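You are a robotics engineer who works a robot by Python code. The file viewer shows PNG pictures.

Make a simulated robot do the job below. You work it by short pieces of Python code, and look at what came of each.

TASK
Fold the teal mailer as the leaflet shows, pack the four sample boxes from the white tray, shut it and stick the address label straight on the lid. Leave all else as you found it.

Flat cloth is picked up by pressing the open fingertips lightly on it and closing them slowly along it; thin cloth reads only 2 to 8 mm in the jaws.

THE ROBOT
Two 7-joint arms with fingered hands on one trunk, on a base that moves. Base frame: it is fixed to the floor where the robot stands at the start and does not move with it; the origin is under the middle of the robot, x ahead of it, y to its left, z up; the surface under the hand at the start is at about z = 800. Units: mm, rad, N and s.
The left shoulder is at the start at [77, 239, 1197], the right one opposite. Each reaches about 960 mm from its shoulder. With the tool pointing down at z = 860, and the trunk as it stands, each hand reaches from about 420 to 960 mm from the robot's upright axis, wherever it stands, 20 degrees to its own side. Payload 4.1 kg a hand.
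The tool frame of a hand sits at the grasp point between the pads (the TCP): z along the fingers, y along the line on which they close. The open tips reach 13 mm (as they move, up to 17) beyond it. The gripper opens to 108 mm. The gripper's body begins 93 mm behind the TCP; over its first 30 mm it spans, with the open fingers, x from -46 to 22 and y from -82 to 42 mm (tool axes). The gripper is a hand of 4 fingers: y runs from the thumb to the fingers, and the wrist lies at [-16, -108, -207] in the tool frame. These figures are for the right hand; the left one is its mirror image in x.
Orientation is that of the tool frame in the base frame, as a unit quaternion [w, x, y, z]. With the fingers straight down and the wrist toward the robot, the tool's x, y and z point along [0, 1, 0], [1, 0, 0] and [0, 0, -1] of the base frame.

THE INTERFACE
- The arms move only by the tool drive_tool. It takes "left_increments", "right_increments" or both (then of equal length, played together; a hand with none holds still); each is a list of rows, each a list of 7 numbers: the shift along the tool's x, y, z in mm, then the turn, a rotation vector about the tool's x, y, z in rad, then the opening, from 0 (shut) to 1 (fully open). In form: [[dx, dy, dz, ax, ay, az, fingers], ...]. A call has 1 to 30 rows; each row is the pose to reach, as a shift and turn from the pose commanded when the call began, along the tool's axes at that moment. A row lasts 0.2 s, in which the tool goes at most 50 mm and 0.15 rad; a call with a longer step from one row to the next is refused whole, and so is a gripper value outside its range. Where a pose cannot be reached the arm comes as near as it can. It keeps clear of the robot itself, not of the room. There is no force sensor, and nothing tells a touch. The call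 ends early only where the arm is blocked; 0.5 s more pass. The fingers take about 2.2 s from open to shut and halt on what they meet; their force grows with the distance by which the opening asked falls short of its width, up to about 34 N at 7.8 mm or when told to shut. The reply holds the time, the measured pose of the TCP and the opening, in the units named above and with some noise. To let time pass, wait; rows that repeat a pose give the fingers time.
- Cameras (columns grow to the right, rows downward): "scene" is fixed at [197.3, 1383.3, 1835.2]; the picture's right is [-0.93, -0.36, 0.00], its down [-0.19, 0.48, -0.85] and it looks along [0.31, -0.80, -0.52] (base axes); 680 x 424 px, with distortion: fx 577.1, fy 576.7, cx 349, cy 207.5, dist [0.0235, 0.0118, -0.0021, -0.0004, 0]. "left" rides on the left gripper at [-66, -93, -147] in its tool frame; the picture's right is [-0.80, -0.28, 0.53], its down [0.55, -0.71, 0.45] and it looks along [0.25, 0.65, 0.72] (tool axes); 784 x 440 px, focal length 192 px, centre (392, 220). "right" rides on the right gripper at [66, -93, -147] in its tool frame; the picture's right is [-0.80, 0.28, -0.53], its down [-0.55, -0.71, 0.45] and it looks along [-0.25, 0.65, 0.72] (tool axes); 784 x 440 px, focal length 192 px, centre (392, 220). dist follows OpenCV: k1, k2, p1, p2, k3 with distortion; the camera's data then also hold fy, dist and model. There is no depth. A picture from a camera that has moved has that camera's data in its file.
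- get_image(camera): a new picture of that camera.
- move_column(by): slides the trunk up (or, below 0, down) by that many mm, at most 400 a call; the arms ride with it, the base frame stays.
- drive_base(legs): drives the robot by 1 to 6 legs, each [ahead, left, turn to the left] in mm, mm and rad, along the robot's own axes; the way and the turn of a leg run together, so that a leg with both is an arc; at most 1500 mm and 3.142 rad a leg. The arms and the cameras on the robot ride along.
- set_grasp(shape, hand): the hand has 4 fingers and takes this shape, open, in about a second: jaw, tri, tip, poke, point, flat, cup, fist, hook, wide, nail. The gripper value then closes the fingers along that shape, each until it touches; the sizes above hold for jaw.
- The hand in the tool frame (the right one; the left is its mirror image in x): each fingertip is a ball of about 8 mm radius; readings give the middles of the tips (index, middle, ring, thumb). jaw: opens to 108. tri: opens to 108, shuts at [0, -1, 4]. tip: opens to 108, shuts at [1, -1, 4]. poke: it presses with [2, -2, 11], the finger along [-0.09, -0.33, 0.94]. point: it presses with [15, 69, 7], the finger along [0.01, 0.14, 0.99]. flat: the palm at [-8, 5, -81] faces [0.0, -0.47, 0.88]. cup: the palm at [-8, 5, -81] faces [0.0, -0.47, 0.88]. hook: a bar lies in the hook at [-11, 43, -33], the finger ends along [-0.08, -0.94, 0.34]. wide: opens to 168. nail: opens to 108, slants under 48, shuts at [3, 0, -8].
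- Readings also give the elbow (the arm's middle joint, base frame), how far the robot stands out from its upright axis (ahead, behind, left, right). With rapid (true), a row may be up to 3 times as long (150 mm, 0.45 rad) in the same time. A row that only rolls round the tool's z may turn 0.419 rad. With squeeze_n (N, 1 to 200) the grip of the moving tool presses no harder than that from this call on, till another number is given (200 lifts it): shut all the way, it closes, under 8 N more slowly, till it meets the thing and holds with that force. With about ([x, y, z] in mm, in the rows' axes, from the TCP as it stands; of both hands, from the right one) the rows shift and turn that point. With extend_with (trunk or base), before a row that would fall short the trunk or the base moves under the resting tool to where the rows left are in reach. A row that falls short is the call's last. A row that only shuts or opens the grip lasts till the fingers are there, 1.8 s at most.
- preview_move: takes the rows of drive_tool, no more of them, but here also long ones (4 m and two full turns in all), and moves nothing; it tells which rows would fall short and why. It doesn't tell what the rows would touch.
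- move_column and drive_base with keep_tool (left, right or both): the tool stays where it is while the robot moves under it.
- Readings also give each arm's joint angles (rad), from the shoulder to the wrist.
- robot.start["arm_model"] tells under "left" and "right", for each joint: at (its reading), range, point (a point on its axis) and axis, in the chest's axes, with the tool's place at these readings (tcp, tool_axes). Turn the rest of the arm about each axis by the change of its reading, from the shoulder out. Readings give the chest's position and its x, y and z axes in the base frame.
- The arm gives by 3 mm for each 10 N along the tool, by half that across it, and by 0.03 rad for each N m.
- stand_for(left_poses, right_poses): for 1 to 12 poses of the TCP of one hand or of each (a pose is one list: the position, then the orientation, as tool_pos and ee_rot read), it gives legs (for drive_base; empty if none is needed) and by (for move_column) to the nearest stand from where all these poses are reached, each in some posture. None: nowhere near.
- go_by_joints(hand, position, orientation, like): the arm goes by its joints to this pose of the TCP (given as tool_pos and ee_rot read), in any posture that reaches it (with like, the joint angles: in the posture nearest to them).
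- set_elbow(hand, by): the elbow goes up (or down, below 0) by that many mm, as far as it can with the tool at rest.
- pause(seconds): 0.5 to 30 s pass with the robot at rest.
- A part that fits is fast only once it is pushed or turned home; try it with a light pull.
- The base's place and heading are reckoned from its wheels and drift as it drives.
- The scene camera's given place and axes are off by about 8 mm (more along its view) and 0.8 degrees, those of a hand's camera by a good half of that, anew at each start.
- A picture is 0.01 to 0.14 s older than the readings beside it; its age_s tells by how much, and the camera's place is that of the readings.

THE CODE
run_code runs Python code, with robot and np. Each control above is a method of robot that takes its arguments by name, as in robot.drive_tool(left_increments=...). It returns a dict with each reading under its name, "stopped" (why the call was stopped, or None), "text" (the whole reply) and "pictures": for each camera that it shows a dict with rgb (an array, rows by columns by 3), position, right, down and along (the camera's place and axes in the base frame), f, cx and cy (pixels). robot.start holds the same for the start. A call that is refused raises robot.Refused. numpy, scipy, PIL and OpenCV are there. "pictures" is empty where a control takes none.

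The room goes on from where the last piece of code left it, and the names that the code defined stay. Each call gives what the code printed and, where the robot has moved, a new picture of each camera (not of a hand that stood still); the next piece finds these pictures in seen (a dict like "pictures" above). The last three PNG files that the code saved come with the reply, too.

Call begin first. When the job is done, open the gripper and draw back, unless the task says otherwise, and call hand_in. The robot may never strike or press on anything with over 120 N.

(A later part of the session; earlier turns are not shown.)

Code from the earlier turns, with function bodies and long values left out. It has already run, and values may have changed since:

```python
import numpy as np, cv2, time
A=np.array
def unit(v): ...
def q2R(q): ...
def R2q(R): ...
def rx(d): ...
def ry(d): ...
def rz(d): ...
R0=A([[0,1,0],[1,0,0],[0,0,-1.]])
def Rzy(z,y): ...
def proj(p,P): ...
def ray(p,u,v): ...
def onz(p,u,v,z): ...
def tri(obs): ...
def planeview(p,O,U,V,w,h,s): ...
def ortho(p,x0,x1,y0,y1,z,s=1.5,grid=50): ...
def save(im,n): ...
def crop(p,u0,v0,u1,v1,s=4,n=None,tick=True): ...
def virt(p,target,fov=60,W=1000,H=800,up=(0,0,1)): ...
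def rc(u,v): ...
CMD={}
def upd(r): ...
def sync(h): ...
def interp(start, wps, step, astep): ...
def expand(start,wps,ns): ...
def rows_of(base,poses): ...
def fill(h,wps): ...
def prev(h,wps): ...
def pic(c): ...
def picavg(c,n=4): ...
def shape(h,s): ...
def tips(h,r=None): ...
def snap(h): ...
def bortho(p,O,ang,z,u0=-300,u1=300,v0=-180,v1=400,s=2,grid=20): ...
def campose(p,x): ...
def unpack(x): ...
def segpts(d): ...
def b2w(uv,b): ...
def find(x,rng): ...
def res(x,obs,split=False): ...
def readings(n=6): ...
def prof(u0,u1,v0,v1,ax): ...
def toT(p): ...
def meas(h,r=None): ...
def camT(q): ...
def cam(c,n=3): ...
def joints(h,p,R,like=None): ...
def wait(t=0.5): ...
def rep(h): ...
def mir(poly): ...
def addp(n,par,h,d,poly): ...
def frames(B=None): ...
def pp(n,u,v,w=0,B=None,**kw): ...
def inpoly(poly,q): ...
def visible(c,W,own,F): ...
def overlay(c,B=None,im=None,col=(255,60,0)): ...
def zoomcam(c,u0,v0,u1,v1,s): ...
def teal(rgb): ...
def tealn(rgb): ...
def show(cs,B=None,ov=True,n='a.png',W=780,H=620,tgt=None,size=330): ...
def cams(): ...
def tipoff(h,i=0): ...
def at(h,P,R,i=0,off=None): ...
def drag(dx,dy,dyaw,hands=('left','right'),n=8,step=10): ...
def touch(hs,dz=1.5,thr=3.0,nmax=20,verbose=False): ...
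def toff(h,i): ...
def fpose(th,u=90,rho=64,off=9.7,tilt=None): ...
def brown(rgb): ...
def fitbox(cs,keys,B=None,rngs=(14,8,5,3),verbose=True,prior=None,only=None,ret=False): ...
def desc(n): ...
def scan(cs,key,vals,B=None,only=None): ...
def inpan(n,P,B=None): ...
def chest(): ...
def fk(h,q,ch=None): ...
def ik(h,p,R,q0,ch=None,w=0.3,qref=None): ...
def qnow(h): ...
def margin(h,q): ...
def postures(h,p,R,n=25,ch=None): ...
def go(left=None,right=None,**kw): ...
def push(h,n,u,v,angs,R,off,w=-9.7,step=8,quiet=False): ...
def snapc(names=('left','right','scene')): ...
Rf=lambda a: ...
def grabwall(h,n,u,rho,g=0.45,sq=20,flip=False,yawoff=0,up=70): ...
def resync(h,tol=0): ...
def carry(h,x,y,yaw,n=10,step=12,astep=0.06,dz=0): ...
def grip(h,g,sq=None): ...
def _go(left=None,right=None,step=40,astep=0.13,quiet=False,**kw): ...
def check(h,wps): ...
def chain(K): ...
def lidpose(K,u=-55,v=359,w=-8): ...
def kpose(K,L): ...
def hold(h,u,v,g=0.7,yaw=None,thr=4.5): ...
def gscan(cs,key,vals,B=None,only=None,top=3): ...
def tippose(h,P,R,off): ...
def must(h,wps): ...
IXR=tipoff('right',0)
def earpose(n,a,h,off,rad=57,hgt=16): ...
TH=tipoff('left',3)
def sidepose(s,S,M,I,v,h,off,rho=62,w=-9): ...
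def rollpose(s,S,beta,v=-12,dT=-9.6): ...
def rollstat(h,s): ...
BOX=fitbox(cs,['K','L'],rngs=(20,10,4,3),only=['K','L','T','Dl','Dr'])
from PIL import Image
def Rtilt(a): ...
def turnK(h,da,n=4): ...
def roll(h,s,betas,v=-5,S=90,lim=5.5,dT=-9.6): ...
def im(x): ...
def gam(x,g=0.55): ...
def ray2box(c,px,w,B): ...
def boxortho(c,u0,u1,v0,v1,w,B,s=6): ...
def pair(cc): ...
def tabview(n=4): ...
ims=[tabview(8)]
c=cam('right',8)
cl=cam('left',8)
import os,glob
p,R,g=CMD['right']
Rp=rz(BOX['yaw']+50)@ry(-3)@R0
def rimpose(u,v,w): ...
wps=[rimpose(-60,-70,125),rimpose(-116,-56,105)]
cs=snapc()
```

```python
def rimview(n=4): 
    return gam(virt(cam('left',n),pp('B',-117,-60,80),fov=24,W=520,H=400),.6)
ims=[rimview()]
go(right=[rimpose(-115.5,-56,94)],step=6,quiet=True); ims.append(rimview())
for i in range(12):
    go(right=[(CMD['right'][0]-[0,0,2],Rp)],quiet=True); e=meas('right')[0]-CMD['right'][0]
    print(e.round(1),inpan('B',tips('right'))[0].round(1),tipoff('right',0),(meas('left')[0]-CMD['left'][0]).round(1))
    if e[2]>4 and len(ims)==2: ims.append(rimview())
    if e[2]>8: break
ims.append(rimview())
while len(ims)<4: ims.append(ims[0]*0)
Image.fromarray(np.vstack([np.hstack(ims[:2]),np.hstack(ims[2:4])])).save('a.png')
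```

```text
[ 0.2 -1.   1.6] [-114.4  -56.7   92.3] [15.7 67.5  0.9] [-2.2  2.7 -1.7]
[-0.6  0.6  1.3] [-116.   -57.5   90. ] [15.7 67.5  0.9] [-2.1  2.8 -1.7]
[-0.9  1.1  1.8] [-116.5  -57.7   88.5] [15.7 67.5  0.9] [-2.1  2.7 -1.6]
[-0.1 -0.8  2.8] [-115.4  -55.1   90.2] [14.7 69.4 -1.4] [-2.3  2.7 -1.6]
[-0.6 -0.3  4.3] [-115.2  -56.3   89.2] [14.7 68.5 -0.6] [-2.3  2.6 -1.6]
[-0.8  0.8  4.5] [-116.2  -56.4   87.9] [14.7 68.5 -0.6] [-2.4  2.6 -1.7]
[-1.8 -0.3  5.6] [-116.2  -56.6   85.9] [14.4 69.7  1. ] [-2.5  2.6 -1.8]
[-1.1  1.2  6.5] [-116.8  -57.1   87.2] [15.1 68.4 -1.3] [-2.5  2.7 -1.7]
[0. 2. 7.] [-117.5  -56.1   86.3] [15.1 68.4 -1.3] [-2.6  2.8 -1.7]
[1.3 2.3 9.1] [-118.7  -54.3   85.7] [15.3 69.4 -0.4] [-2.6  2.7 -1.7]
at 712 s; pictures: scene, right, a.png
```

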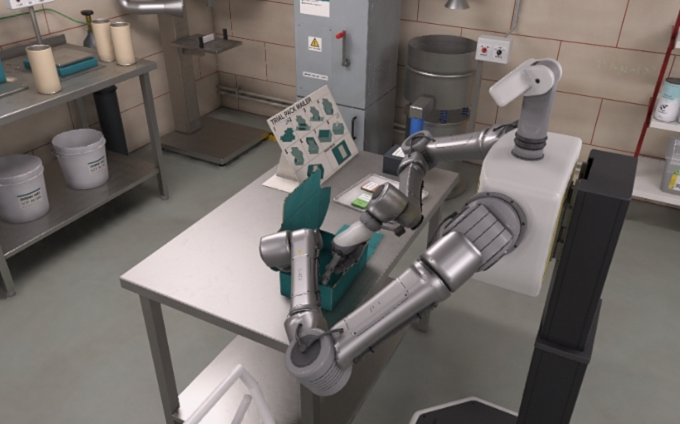

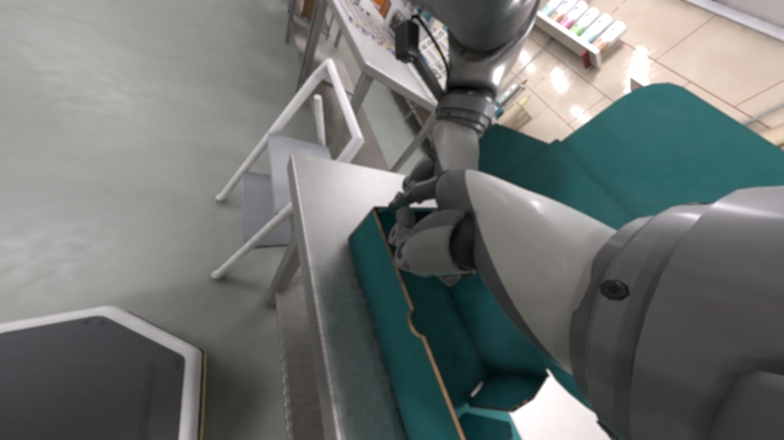

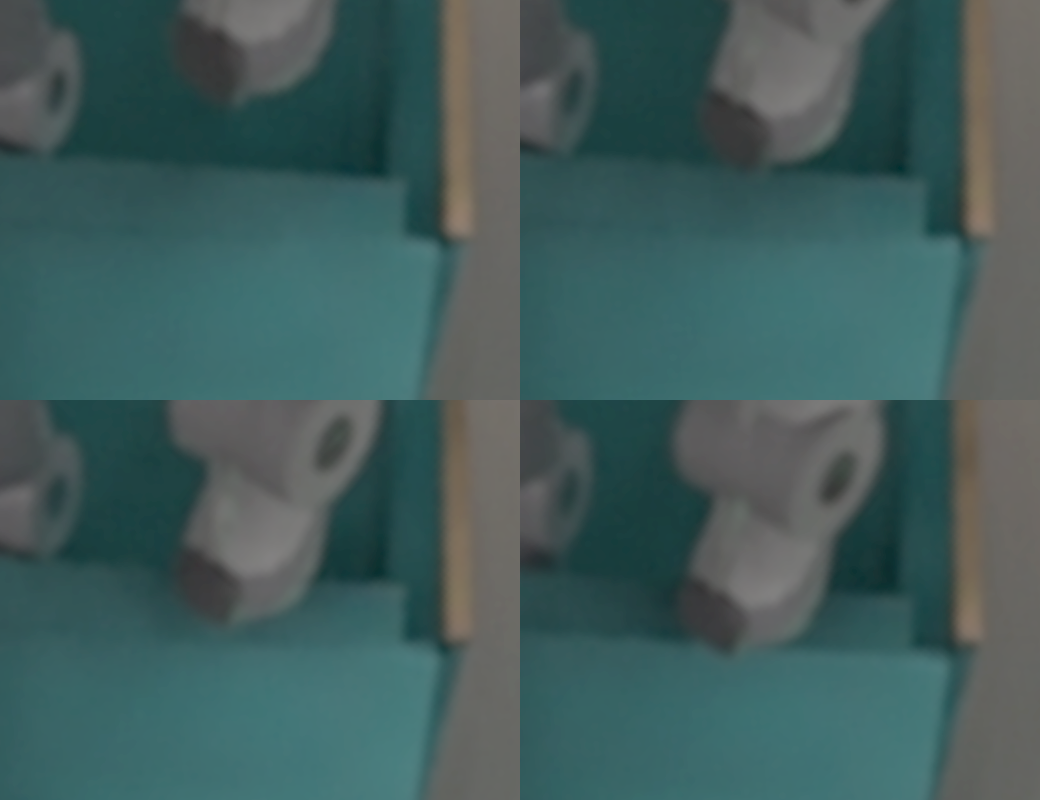

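```python
p=CMD['right'][0]; go(right=[(p+rz(BOX['yaw'])@A([0,-3.5,0]),Rp)],quiet=True)
ims=[rimview()]
for g in (0.13,0.17,0.21,0.3):
    grip('left',g); e=meas('right')[0]-CMD['right'][0]; print(e.round(1),inpan('B',tips('right'))[0].round(1)); ims.append(rimview())
go(right=[rimpose(-110,-56,110)],step=8,quiet=True)
ims.append(rimview())
Image.fromarray(np.vstack([np.hstack(ims[:3]),np.hstack(ims[3:6])])).save('a.png')
Rq=rz(BOX['yaw']+40)@R0
go(right=[(pp('B',0,-20,135),Rq)],quiet=True); wait(0.5)
c=cam('right',6); print(inpan('B',c['position']))
Image.fromarray(gam(virt(c,pp('B',-112,-30,20),fov=35,W=800,H=600),.5)).save('b.png')
```

```text
left gap 13.1 [[-7.7, 14.4, 3.8], [9.9, 14.9, 4.0], [26.5, 15.0, -0.6], [0.3, -15.0, 3.1]]
[0.1 2.7 8.1] [-114.4  -56.    84.4]
left gap 18.0 [[-8.4, 17.4, 4.6], [9.8, 16.5, 4.2], [26.3, 16.6, 0.9], [0.2, -17.5, 3.2]]
[0.4 2.6 8.5] [-114.2  -55.6   84.8]
left gap 21.3 [[-8.5, 19.1, 4.3], [10.2, 18.8, 4.4], [26.8, 20.0, 0.1], [1.3, -20.5, 2.8]]
[0.2 2.8 8.5] [-114.5  -56.    84.6]
left gap 31.0 [[-7.9, 23.4, 3.6], [8.7, 24.6, 4.9], [26.3, 23.3, 0.4], [2.2, -23.2, 3.1]]
[0.  2.8 8.7] [-114.6  -56.1   84.8]
[[   8.15 -130.1   285.83]]
at 722 s; pictures: scene, right, left, a.png, b.png
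```

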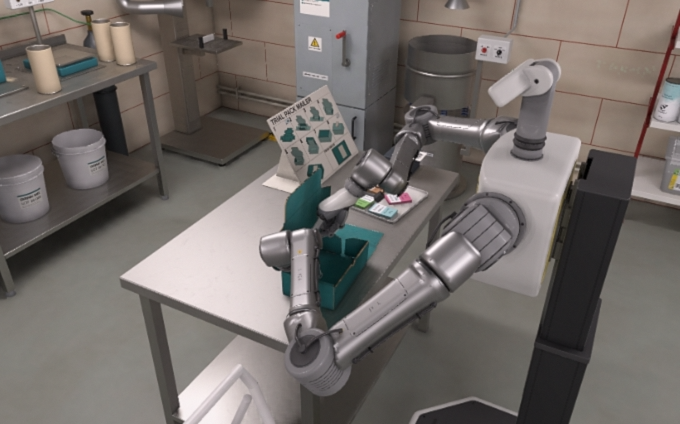

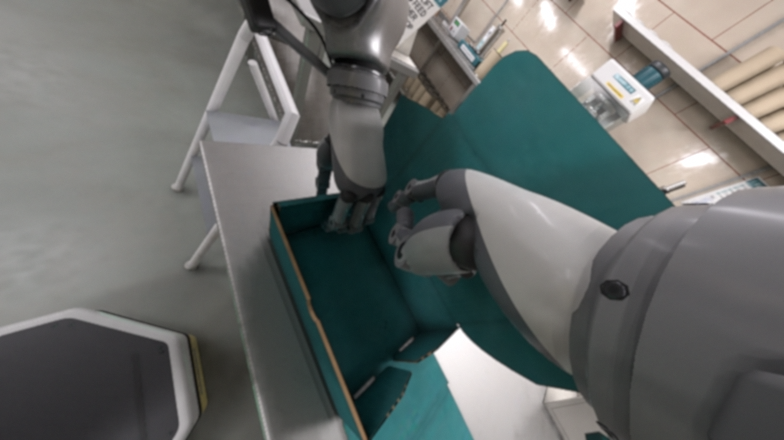

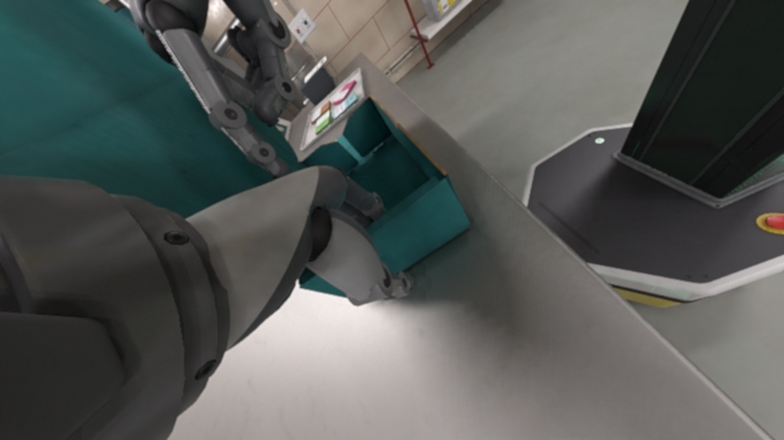

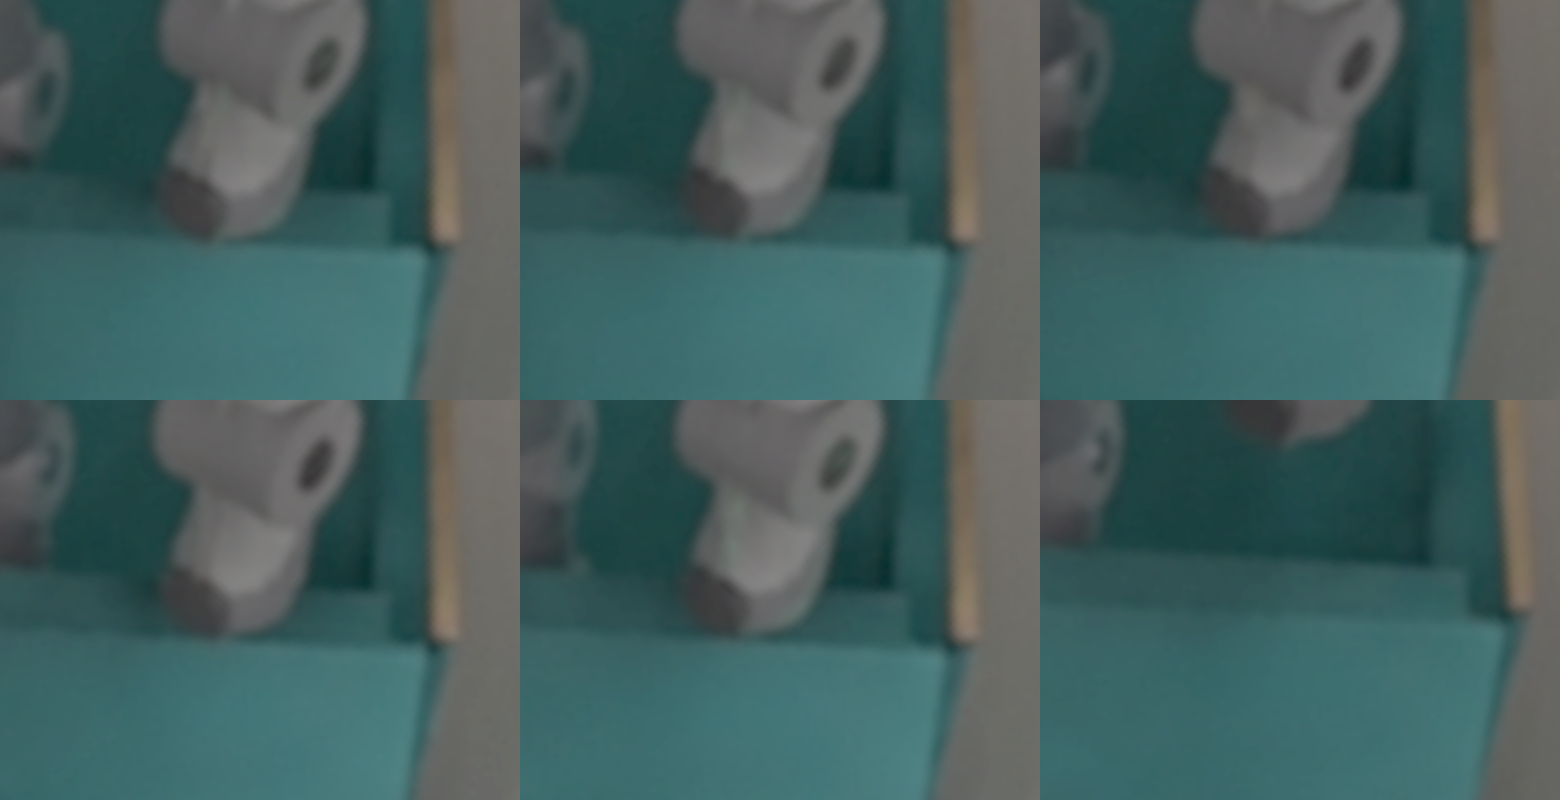

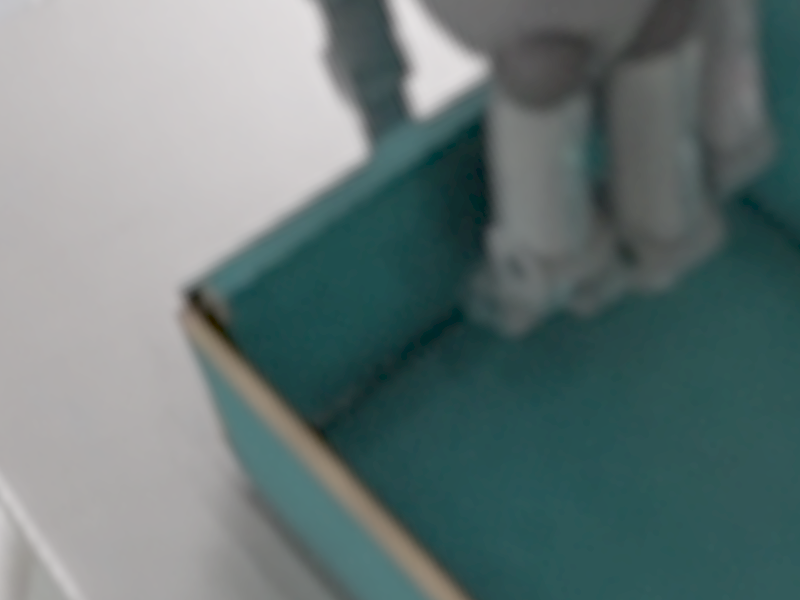

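```python
grip('left',0.6)
p,R,g=CMD['left']
go(left=[(p+[0,0,90],R)],step=15,quiet=True); wait(1.5)
c=cam('right',6)
Image.fromarray(gam(virt(c,pp('B',-112,0,20),fov=40,W=800,H=600),.5)).save('a.png')
cs=cams()
B=fitbox(cs,['x','y','yaw','F','K','L','Sl','EKr','EFr'],B=dict(BOX,Sl=90,Ml=90,Il=90))
show(cs,B=B,n='b.png')
```

```text
left gap 63.2 [[-8.1, 40.4, 3.8], [8.8, 39.7, 4.1], [26.6, 41.4, 0.5], [3.6, -39.3, 2.0]]
fit n 856 good 732 med 0.51 x=646.0(0.2) y=38.1(0.2) yaw=3.4(0.1) F=87.9(0.1) K=87.3(0.3) L=5.0(0.5) Sl=91.1(0.4) EKr=95.0(0.8) EFr=92.0(13.6)
at 726 s; pictures: scene, left, a.png, b.png
```

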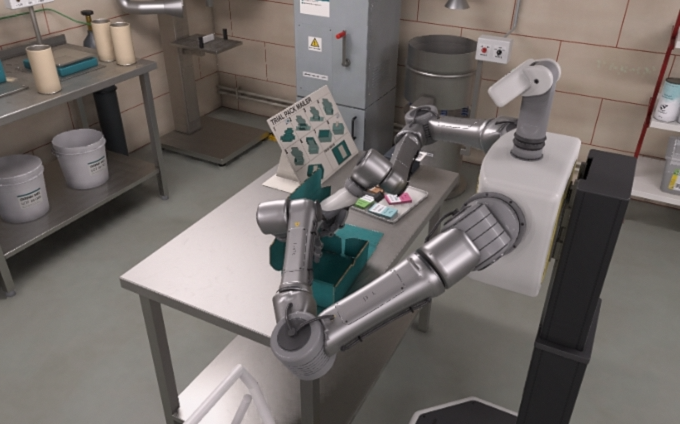

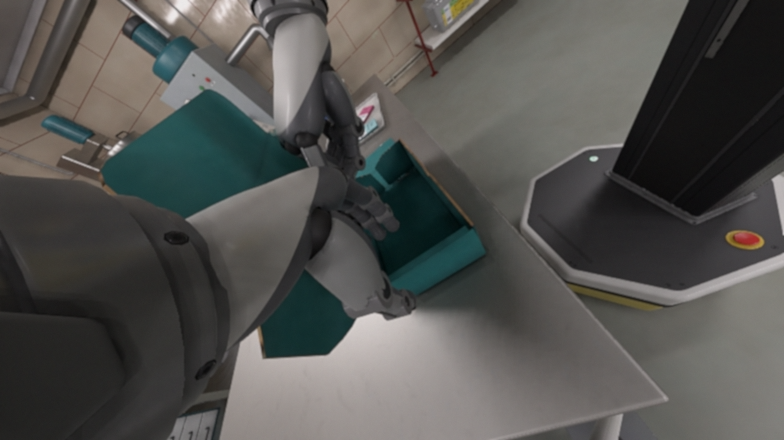

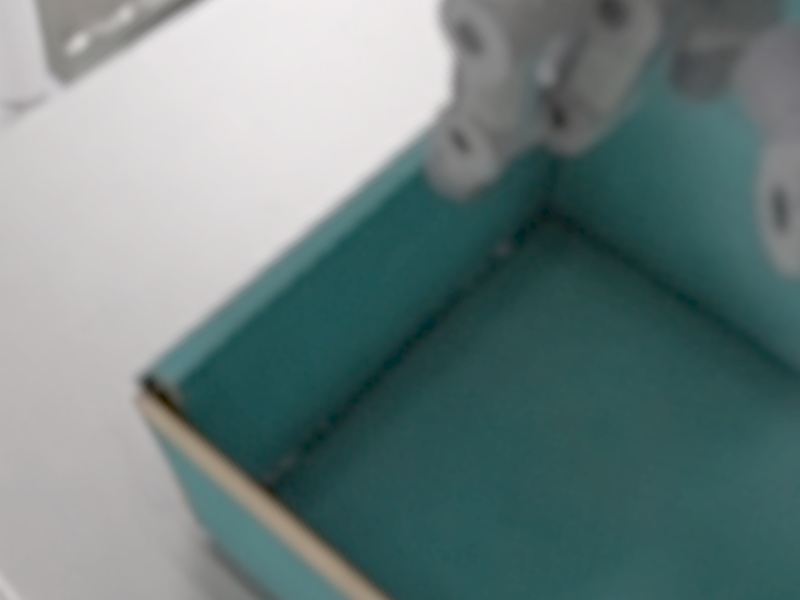

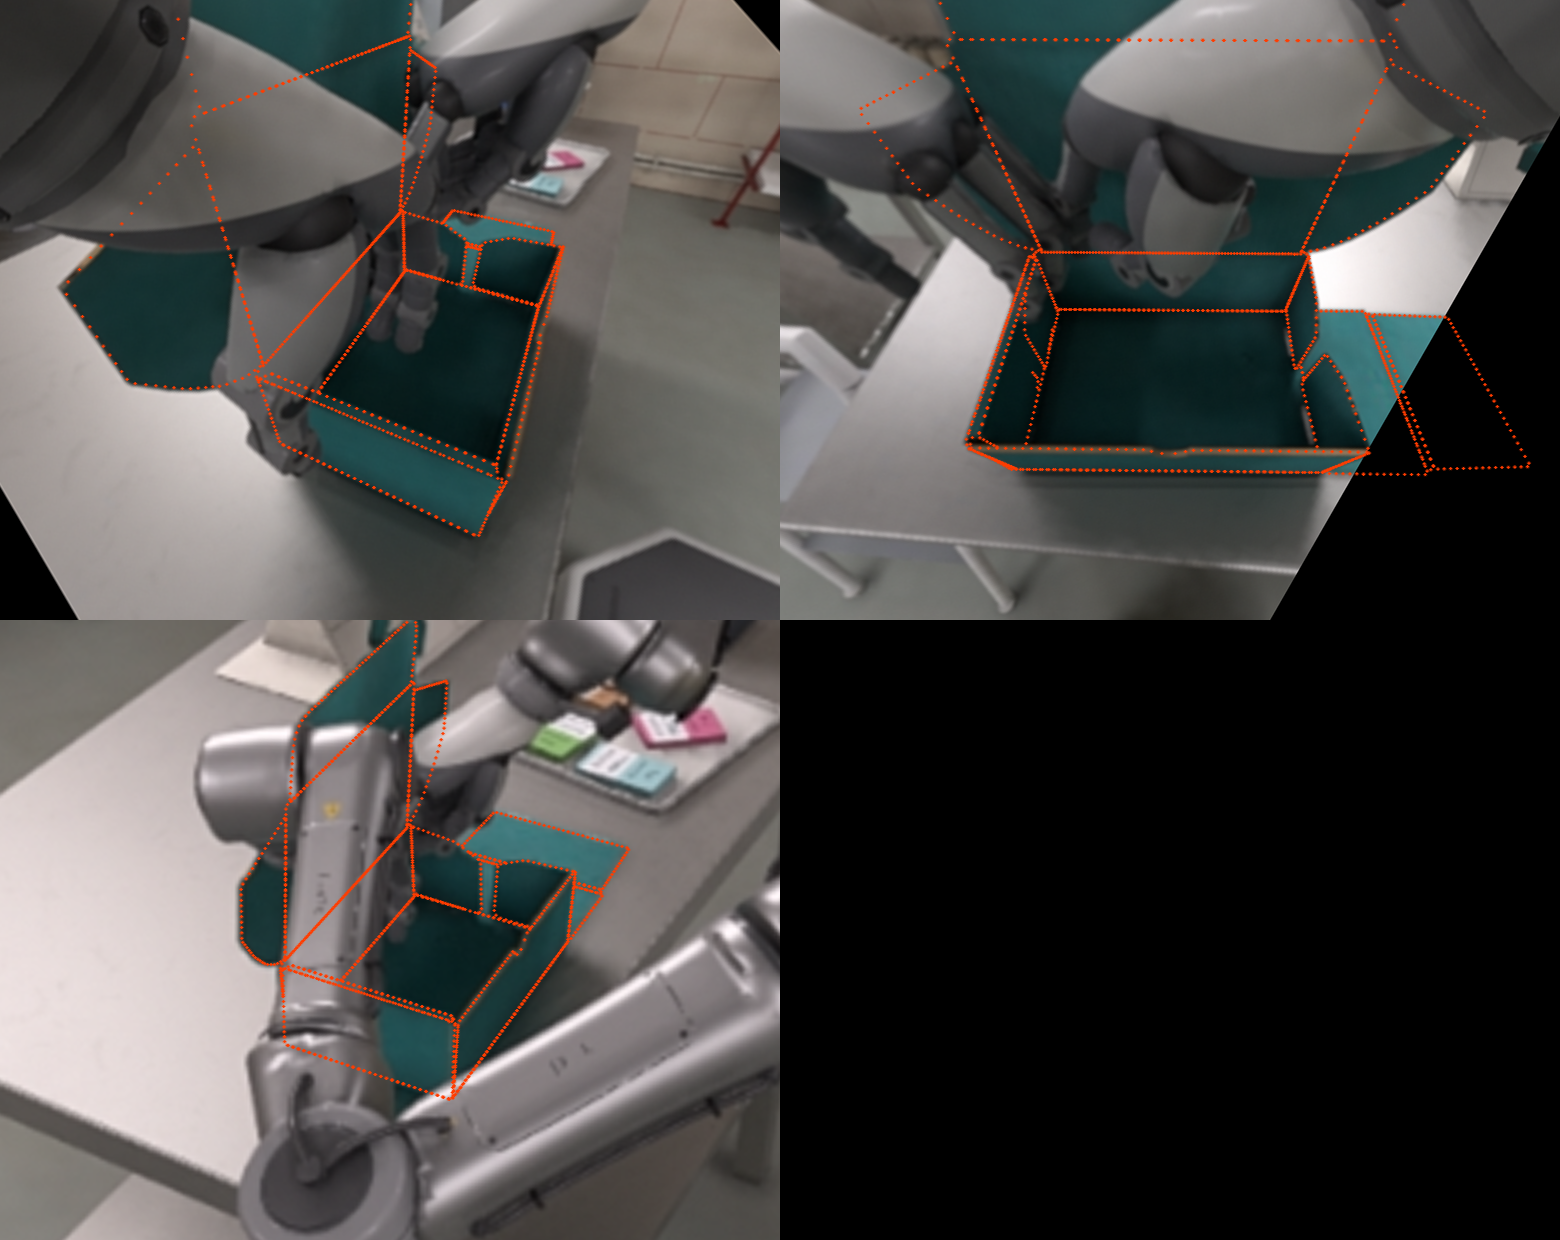

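```python
BOX.update(B); BOX.update(Sl=90,Ml=90,Il=90,EFr=93)
go(right=[(pp('B',120,-40,160),rz(70)@R0),(pp('B',300,-10,130),rz(BOX['yaw']+85)@ry(-25)@R0)],quiet=True)
shape('right','nail'); grip('right',0.42); THR=tipoff('right',3); print(TH,THR)
R=rz(BOX['yaw']-90)@R0; p=pp('B',-117,0,42)
go(left=[(p+[0,0,60],R,0.35),(p,R)],step=15); wait(0.4)
grip('left',0.1); grip('left',0.0,30); resync('left')
def tipbox(h,a,n=4):
    c=pp('B',-121.6,0,-1.4); Rr=rz(BOX['yaw']); p,R,g=CMD[h]
    Q=lambda t: Rr@rx(-a*t)@Rr.T
    return go(**{h:[(c+Q(t)@(p-c),Q(t)@R) for t in np.linspace(0,1,n+1)[1:]]},step=5,astep=0.04)
tipbox('left',7); wait(0.5)
cs=cams()
print(gscan(cs,'roll',np.arange(-10,10.5,1.0),only=['B','F','K','L','T','Sr','Ir'])['roll'])
show(cs,n='b.png')
```

```text
right nail [[0.6, 61.3, 2.9], [-9.6, -4.8, -51.6], [-27.3, -8.4, -61.1], [-7.6, -59.2, 1.9]] None
right gap 46.2 [[-0.4, 29.7, -7.3], [-9.6, -4.4, -50.6], [-27.0, -8.0, -59.2], [-2.7, -31.0, -9.0]]
[  1.8 -30.8  -8.5] [ -2.7 -31.   -9. ]
left at [637.6 154.1 844.7] err [-1.3 -0.8  0.9] rot err [0.1 0.2 0.2] gap 36.2 elbow [ 405.  508. 1010.] q [ 0.6   0.82 -0.73  2.07  1.33 -1.23 -0.47]
Traceback (most recent call last):
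  File "code93", line 5, in <module>
    go(left=[(p+[0,0,60],R,0.35),(p,R)],step=15); wait(0.4)
                                                  ~~~~^^^^^
Refused: 0.4 is not a number from 0.5 to 30
at 735 s; pictures: scene, right, left
```

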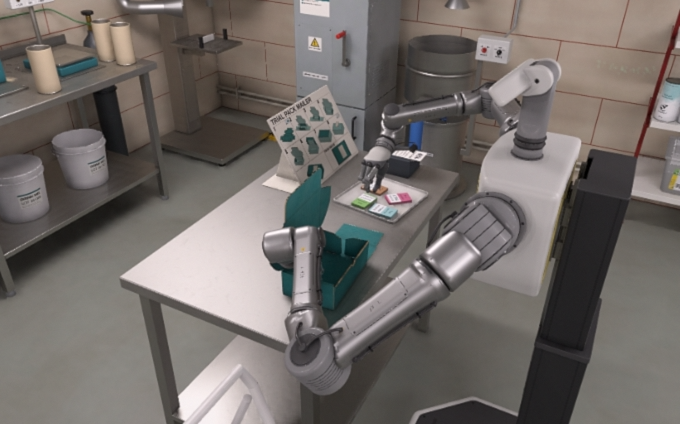

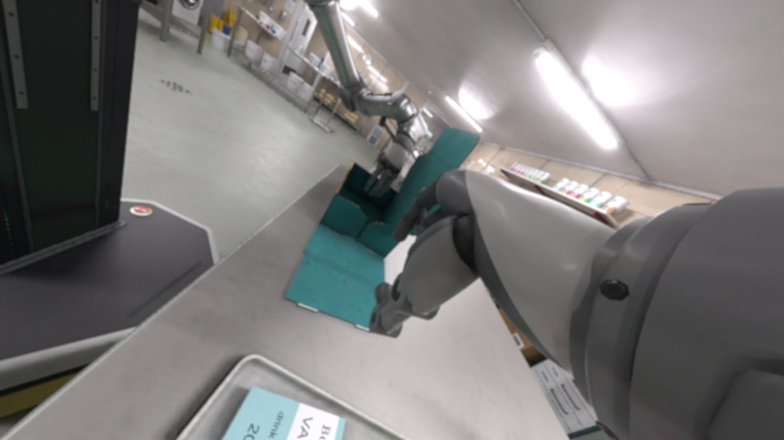

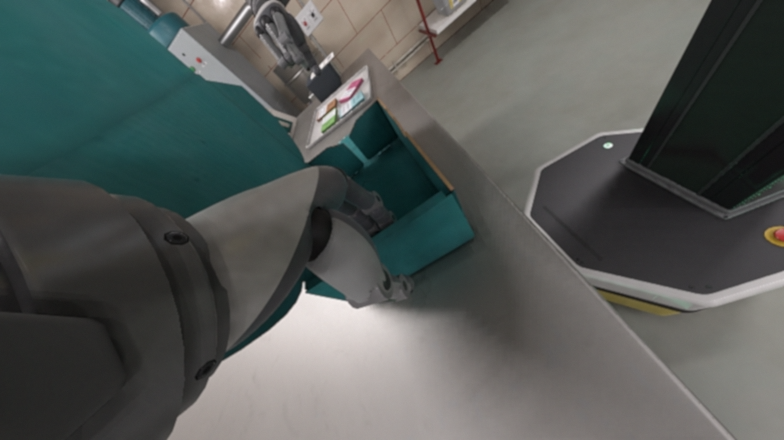

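```python
grip('left',0.1); grip('left',0.0,30); resync('left')
def tipbox(h,a,n=4):
    c=pp('B',-121.6,0,-1.4); Rr=rz(BOX['yaw']); p,R,g=CMD[h]
    Q=lambda t: Rr@rx(-a*t)@Rr.T
    return go(**{h:[(c+Q(t)@(p-c),Q(t)@R) for t in np.linspace(0,1,n+1)[1:]]},step=5,astep=0.04)
tipbox('left',7); wait(0.5)
cs=cams()
print(pp('B',280,0,0,B=dict(BOX,roll=5)))
show(cs,n='b.png')
```

```text
left gap 10.0 [[-8.2, 11.1, 4.2], [9.7, 12.3, 3.9], [29.2, 11.7, 0.3], [0.5, -12.5, 3.5]]
left gap 5.7 [[-6.5, 9.3, 4.5], [10.1, 8.6, 3.9], [28.0, 6.9, 0.7], [-0.8, -9.8, 2.1]]
left at [635.3 160.3 843.6] err [-2.   0.9 -1.3] rot err [ 0.5 -0.1  0. ] gap 5.8 elbow [ 385.  518. 1003.] q [ 0.53  0.85 -0.66  2.06  1.42 -1.14 -0.57]
[ 662.71 -240.38  777.4 ]
at 742 s; pictures: scene, left, b.png
```

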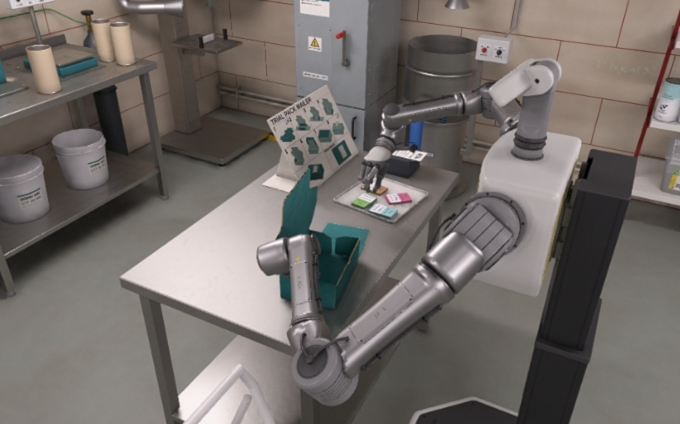

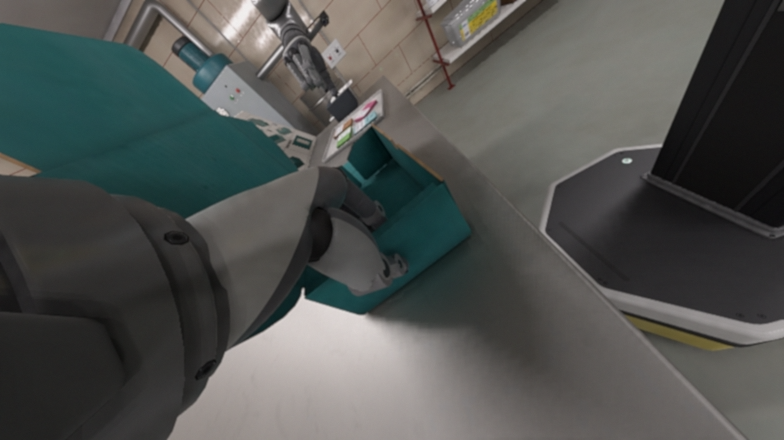

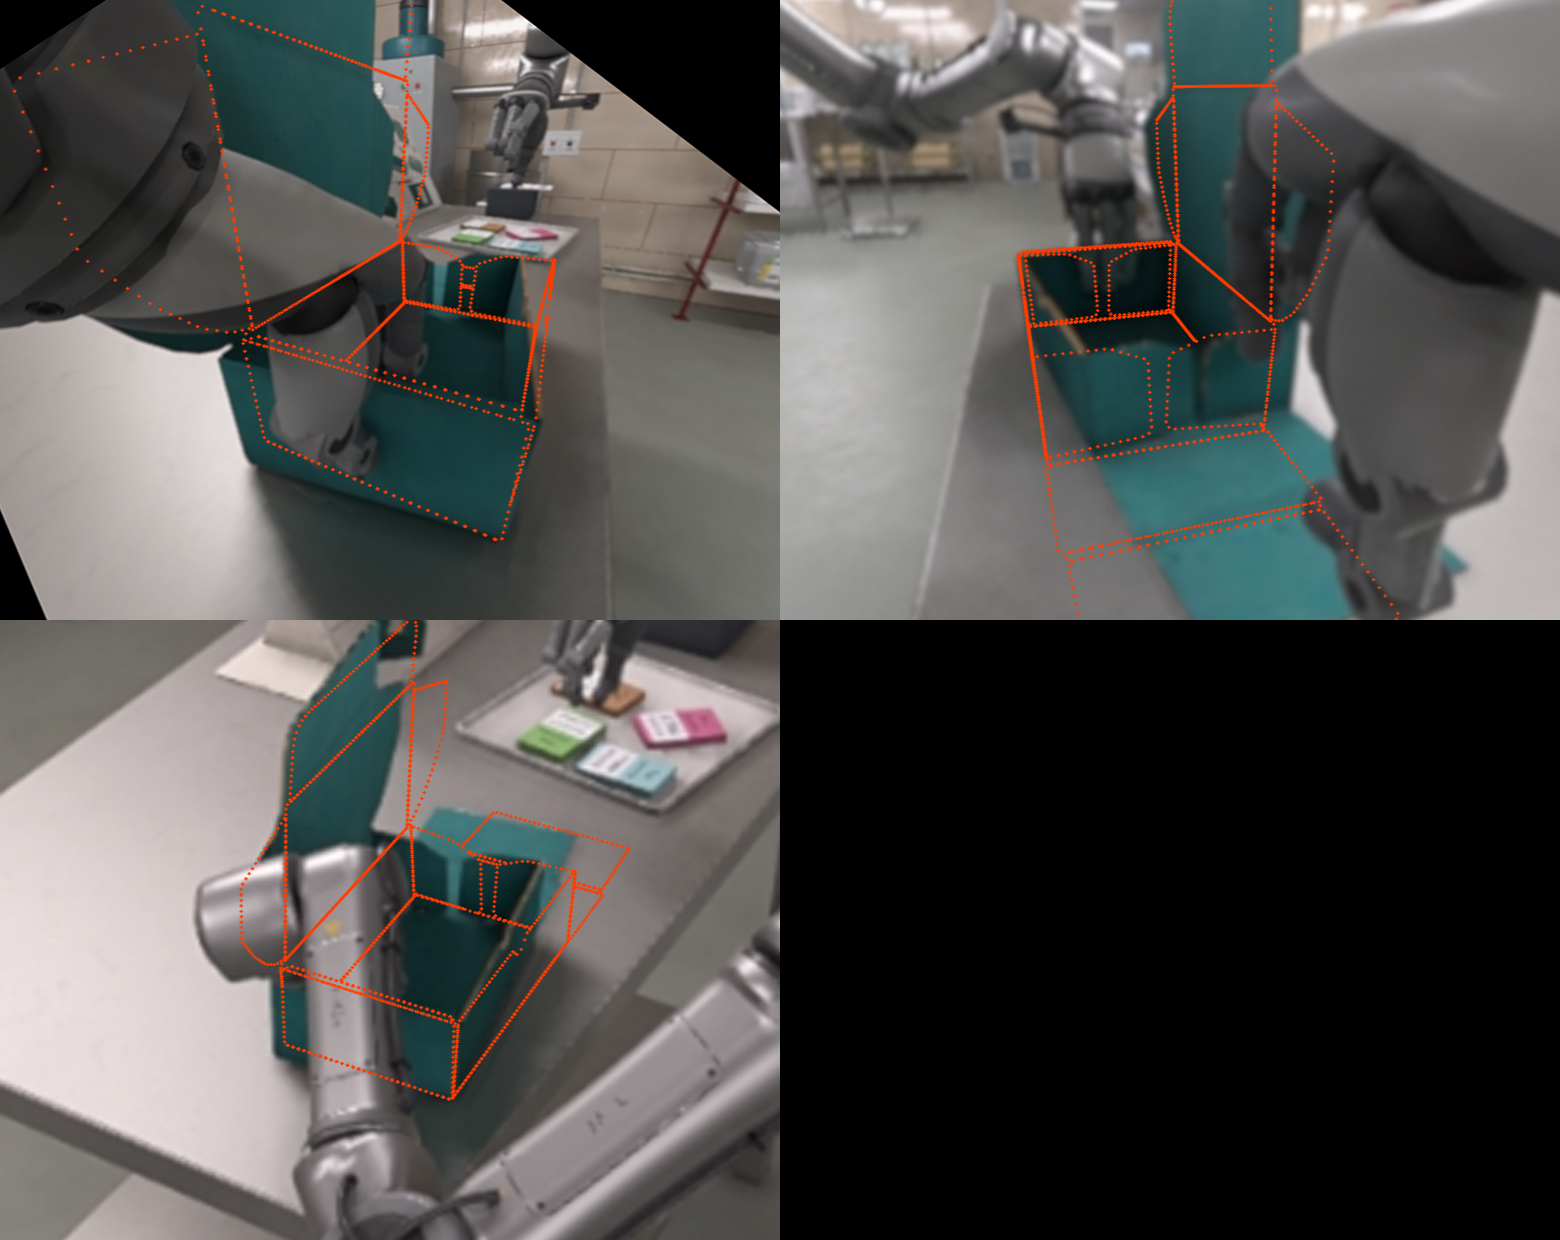

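```python
B=dict(BOX,yaw=14,x=667,y=44)
on=['B','F','K','L','T','Dl','Dr','Sl','Sr','Ir','EFr','EKr']
B=fitbox(cs,['x','y','yaw'],B=B,rngs=(24,14,8,5),only=on)
B=fitbox(cs,['x','y','yaw','roll','z','pitch','K','L'],B=B,only=on)
show(cs,B=B,n='b.png'); print(inpan('B',tips('left'),B).round(1))
```

```text
fit n 952 good 790 med 0.5 x=658.8(0.1) y=47.0(0.2) yaw=11.1(0.1)
fit n 947 good 795 med 0.42 x=659.9(0.3) y=46.7(0.3) yaw=11.1(0.1) roll=-0.0(0.1) z=801.1(0.3) pitch=-0.6(0.2) K=87.3(0.4) L=4.6(0.5)
[[-106.2   -9.7   39.4]
 [-106.     7.    39.6]
 [-104.6   23.6   42.9]
 [-125.3   -1.9   38.6]]
at 742 s; pictures: b.png
```

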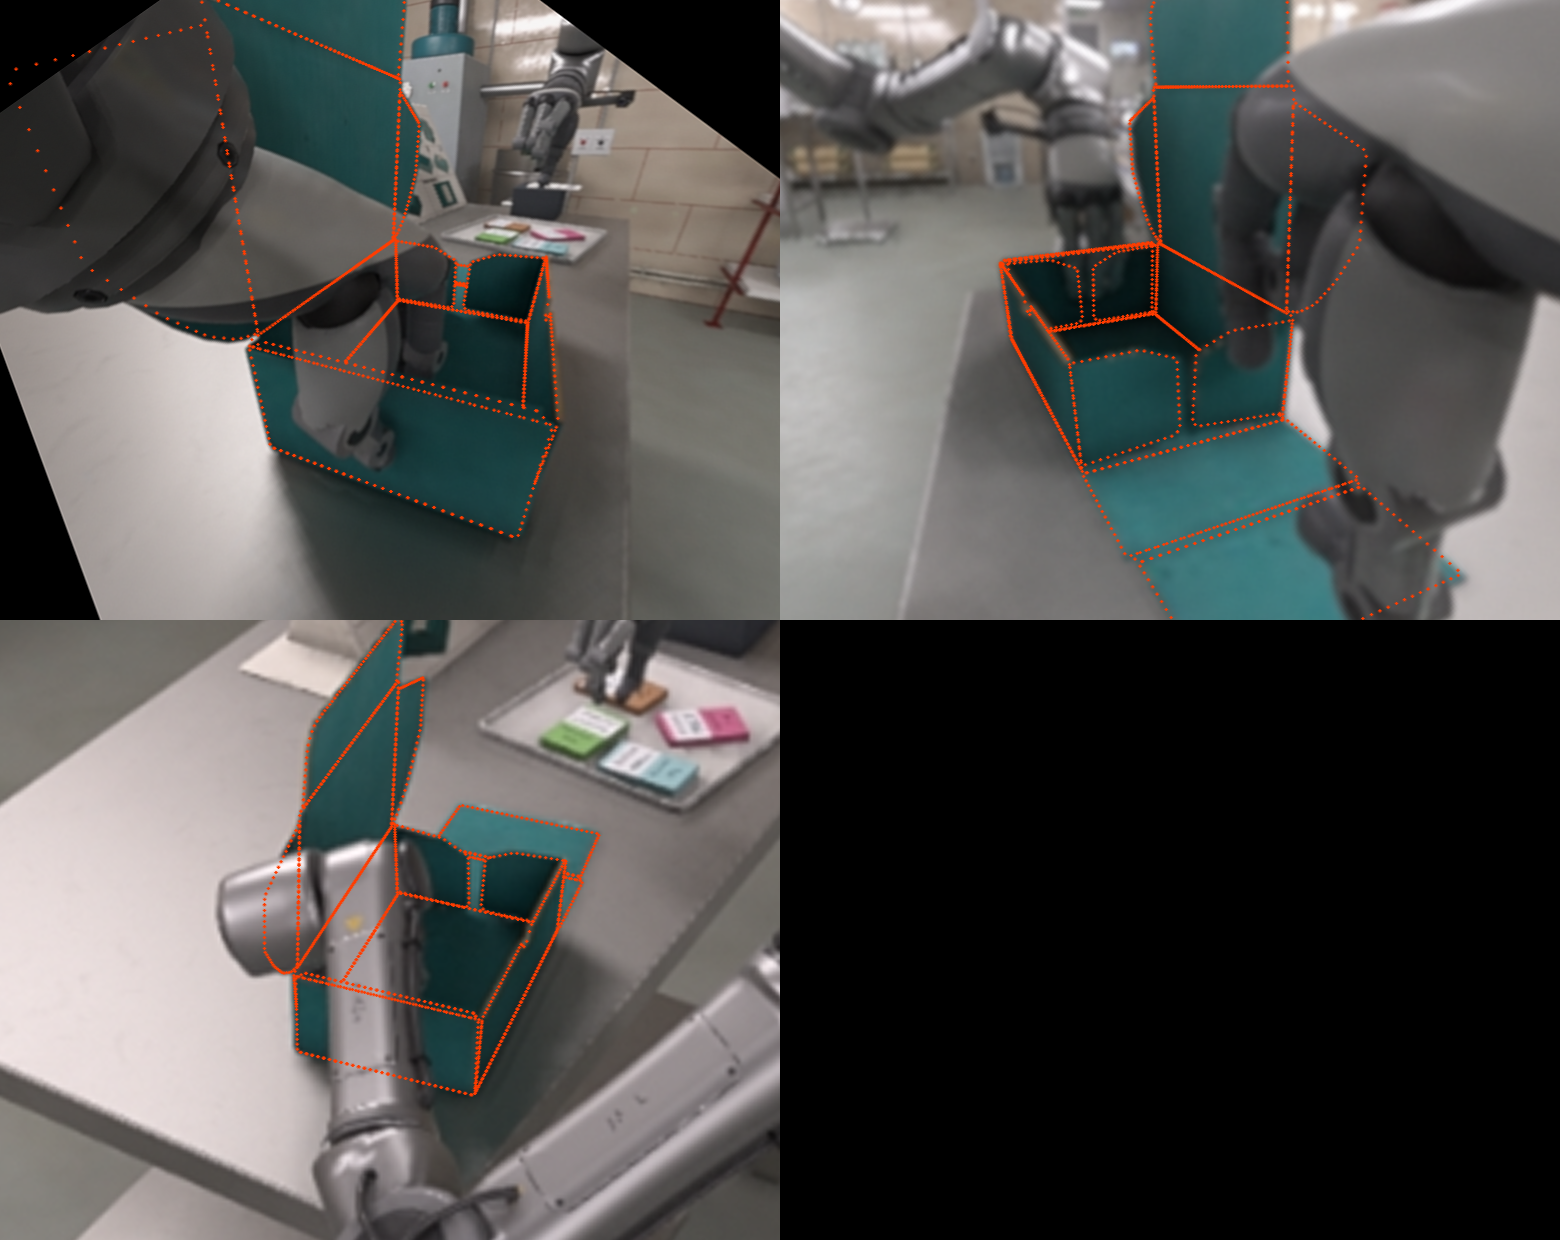

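```python
for k in ['x','y','yaw','K','L']: BOX[k]=B[k]
yw=BOX['yaw']; BOX['yaw']=3.4; tipbox('left',-7); BOX['yaw']=yw
cs=snapc(); B=fitbox(cs,['x','y','yaw'],B=BOX,only=on); BOX.update(B)
carry('left',655,42,0,n=5); wait(0.5)
cs=snapc(); B=fitbox(cs,['x','y','yaw'],B=BOX,only=on); BOX.update(B)
def rock(h,a,n=5):
    c=pp('B',0,77.2,-1.4); p,R,g=CMD[h]
    return go(**{h:[(c+Rtilt(-a*t)@(p-c),Rtilt(-a*t)@R) for t in np.linspace(0,1,n+1)[1:]]},step=6,astep=0.05)
rock('left',18); wait(0.5)
cs=cams()
print(pp('B',0,-76,0,B=dict(BOX,pitch=10)))
sgn=1 if pp('B',0,-76,0,B=dict(BOX,pitch=10))[2]>802 else -1
Bp=dict(BOX,pitch=18*sgn,z=801.8+77.2*np.sin(np.radians(18)),x=BOX['x']+4)
Bp=fitbox(cs,['x','y','yaw','roll','z','pitch'],B=Bp,only=on)
show(cs,B=Bp,n='b.png')
```

```text
left at [636.1 155.8 843.4] err [-1.6  1.8 -0.3] rot err [0.1 0.  0.1] gap 6.1 elbow [ 401.  508. 1009.] q [ 0.6   0.82 -0.73  2.07  1.33 -1.22 -0.47]
fit n 950 good 711 med 0.61 x=659.0(0.1) y=43.2(0.3) yaw=11.1(0.1)
left at [653.8 155.4 844.9] err [-1.6  0.5  1.2] rot err [0.1 0.2 0.3] gap 6.2 elbow [ 432.  496. 1022.] q [ 0.68  0.8  -0.74  1.95  1.49 -1.28 -0.7 ]
fit n 921 good 695 med 0.56 x=660.1(0.1) y=40.7(0.2) yaw=3.1(0.1)
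left at [670.1 156.5 862.4] err [-2.3  0.7 -2.5] rot err [ 0.3 -0.5 -0. ] gap 6.2 elbow [ 474.  463. 1044.] q [ 0.82  0.72 -0.73  1.64  1.78 -1.49 -0.73]
[585.35  36.66 815.  ]
fit n 835 good 704 med 0.59 x=663.4(0.2) y=39.9(0.2) yaw=1.2(0.1) roll=-0.2(0.1) z=820.9(0.2) pitch=14.6(0.1)
at 748 s; pictures: scene, left, b.png
```

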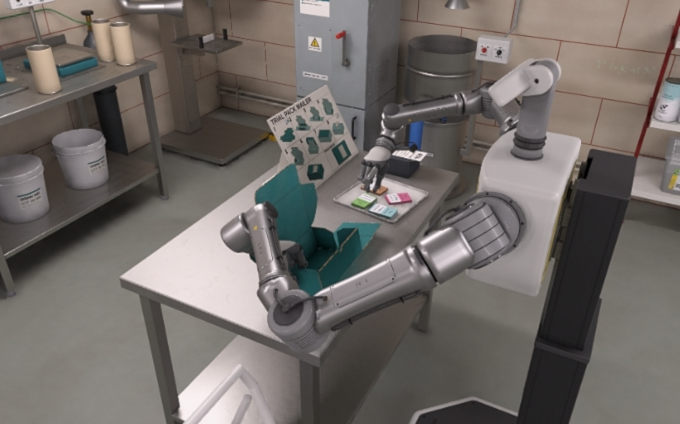

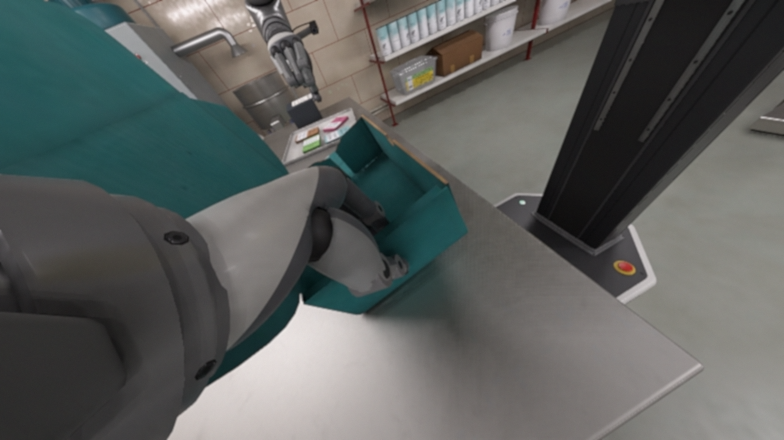

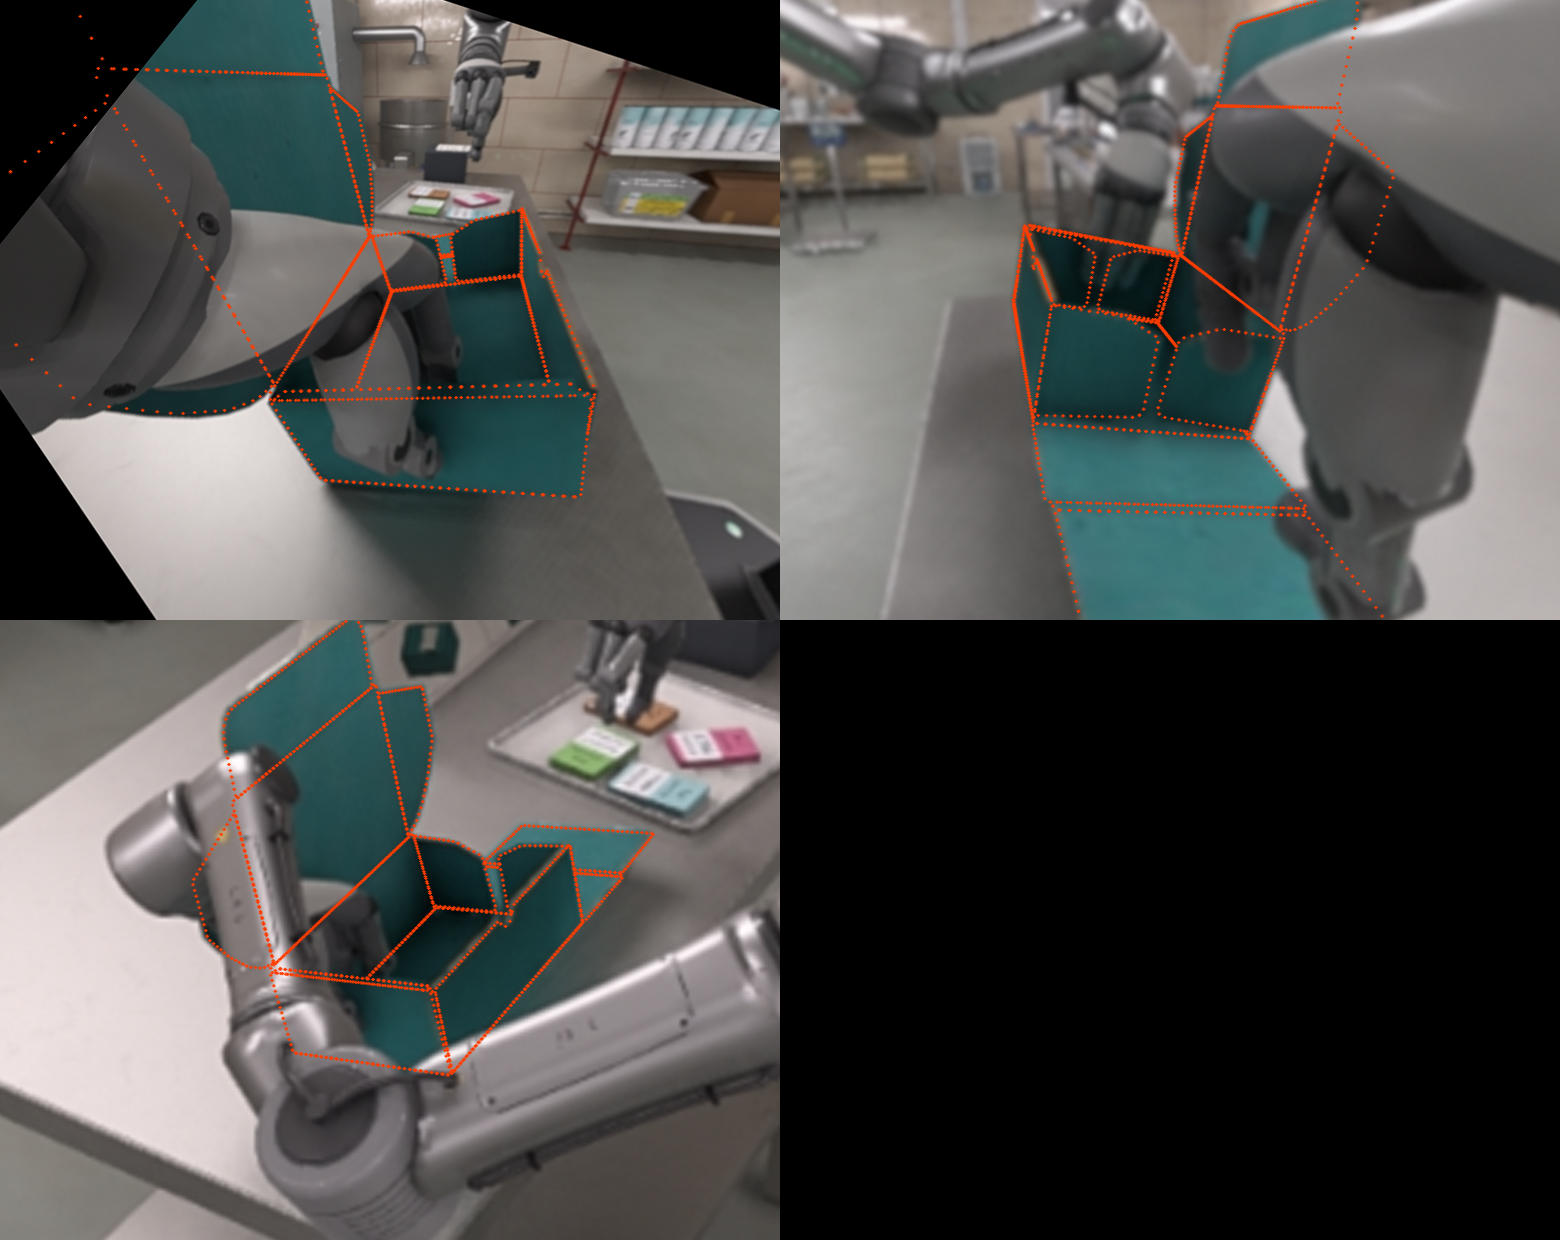

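```python
Rs=rz(Bp['yaw']+85)@ry(-27)@R0
def thp(rho,w,v=-25,B=None): return tippose('right',pp('B',204.8+rho,v,w,B=B or Bp),Rs,THR)
wps=[thp(100,70),thp(98,-11),thp(62,-11)]
print([w[0].round(1) for w in wps], pp('B',204.8+62,-25,-11,B=Bp))
must('right',wps)
go(right=wps[:1],quiet=True); go(right=wps[1:2],step=15); 
go(right=wps[2:],step=8); wait(0.5)
print(inpan('B',tips('right'),Bp).round(1))
cs=snapc(); show(cs,B=Bp,n='b.png',ov=False,tgt=pp('B',250,-20,0,B=Bp),size=200)
```

```text
[array([ 662.7, -232.9,  902.2]), array([ 642.3, -231.6,  823.8]), array([ 641.5, -195.6,  823.6])] [ 642.09 -227.42  817.59]
right at [ 641.7 -230.3  825.2] err [-0.6  1.3  1.4] rot err [0.4 0.1 0.3] gap 46.2 elbow [ 369. -542. 1121.] q [ 0.66  1.22 -0.97  1.7   2.52 -0.86 -1.58]
right at [ 639.8 -196.1  823.5] err [-1.7 -0.5 -0.1] rot err [0.4 0.1 0.3] gap 46.5 elbow [ 378. -539. 1122.] q [ 0.7   1.19 -1.03  1.76  2.48 -0.77 -1.52]
[[212.4 -31.1  14.4]
 [263.2 -31.9  37.5]
 [271.8 -17.2  47.5]
 [267.3 -27.3 -11.9]]
at 753 s; pictures: scene, right, b.png
```

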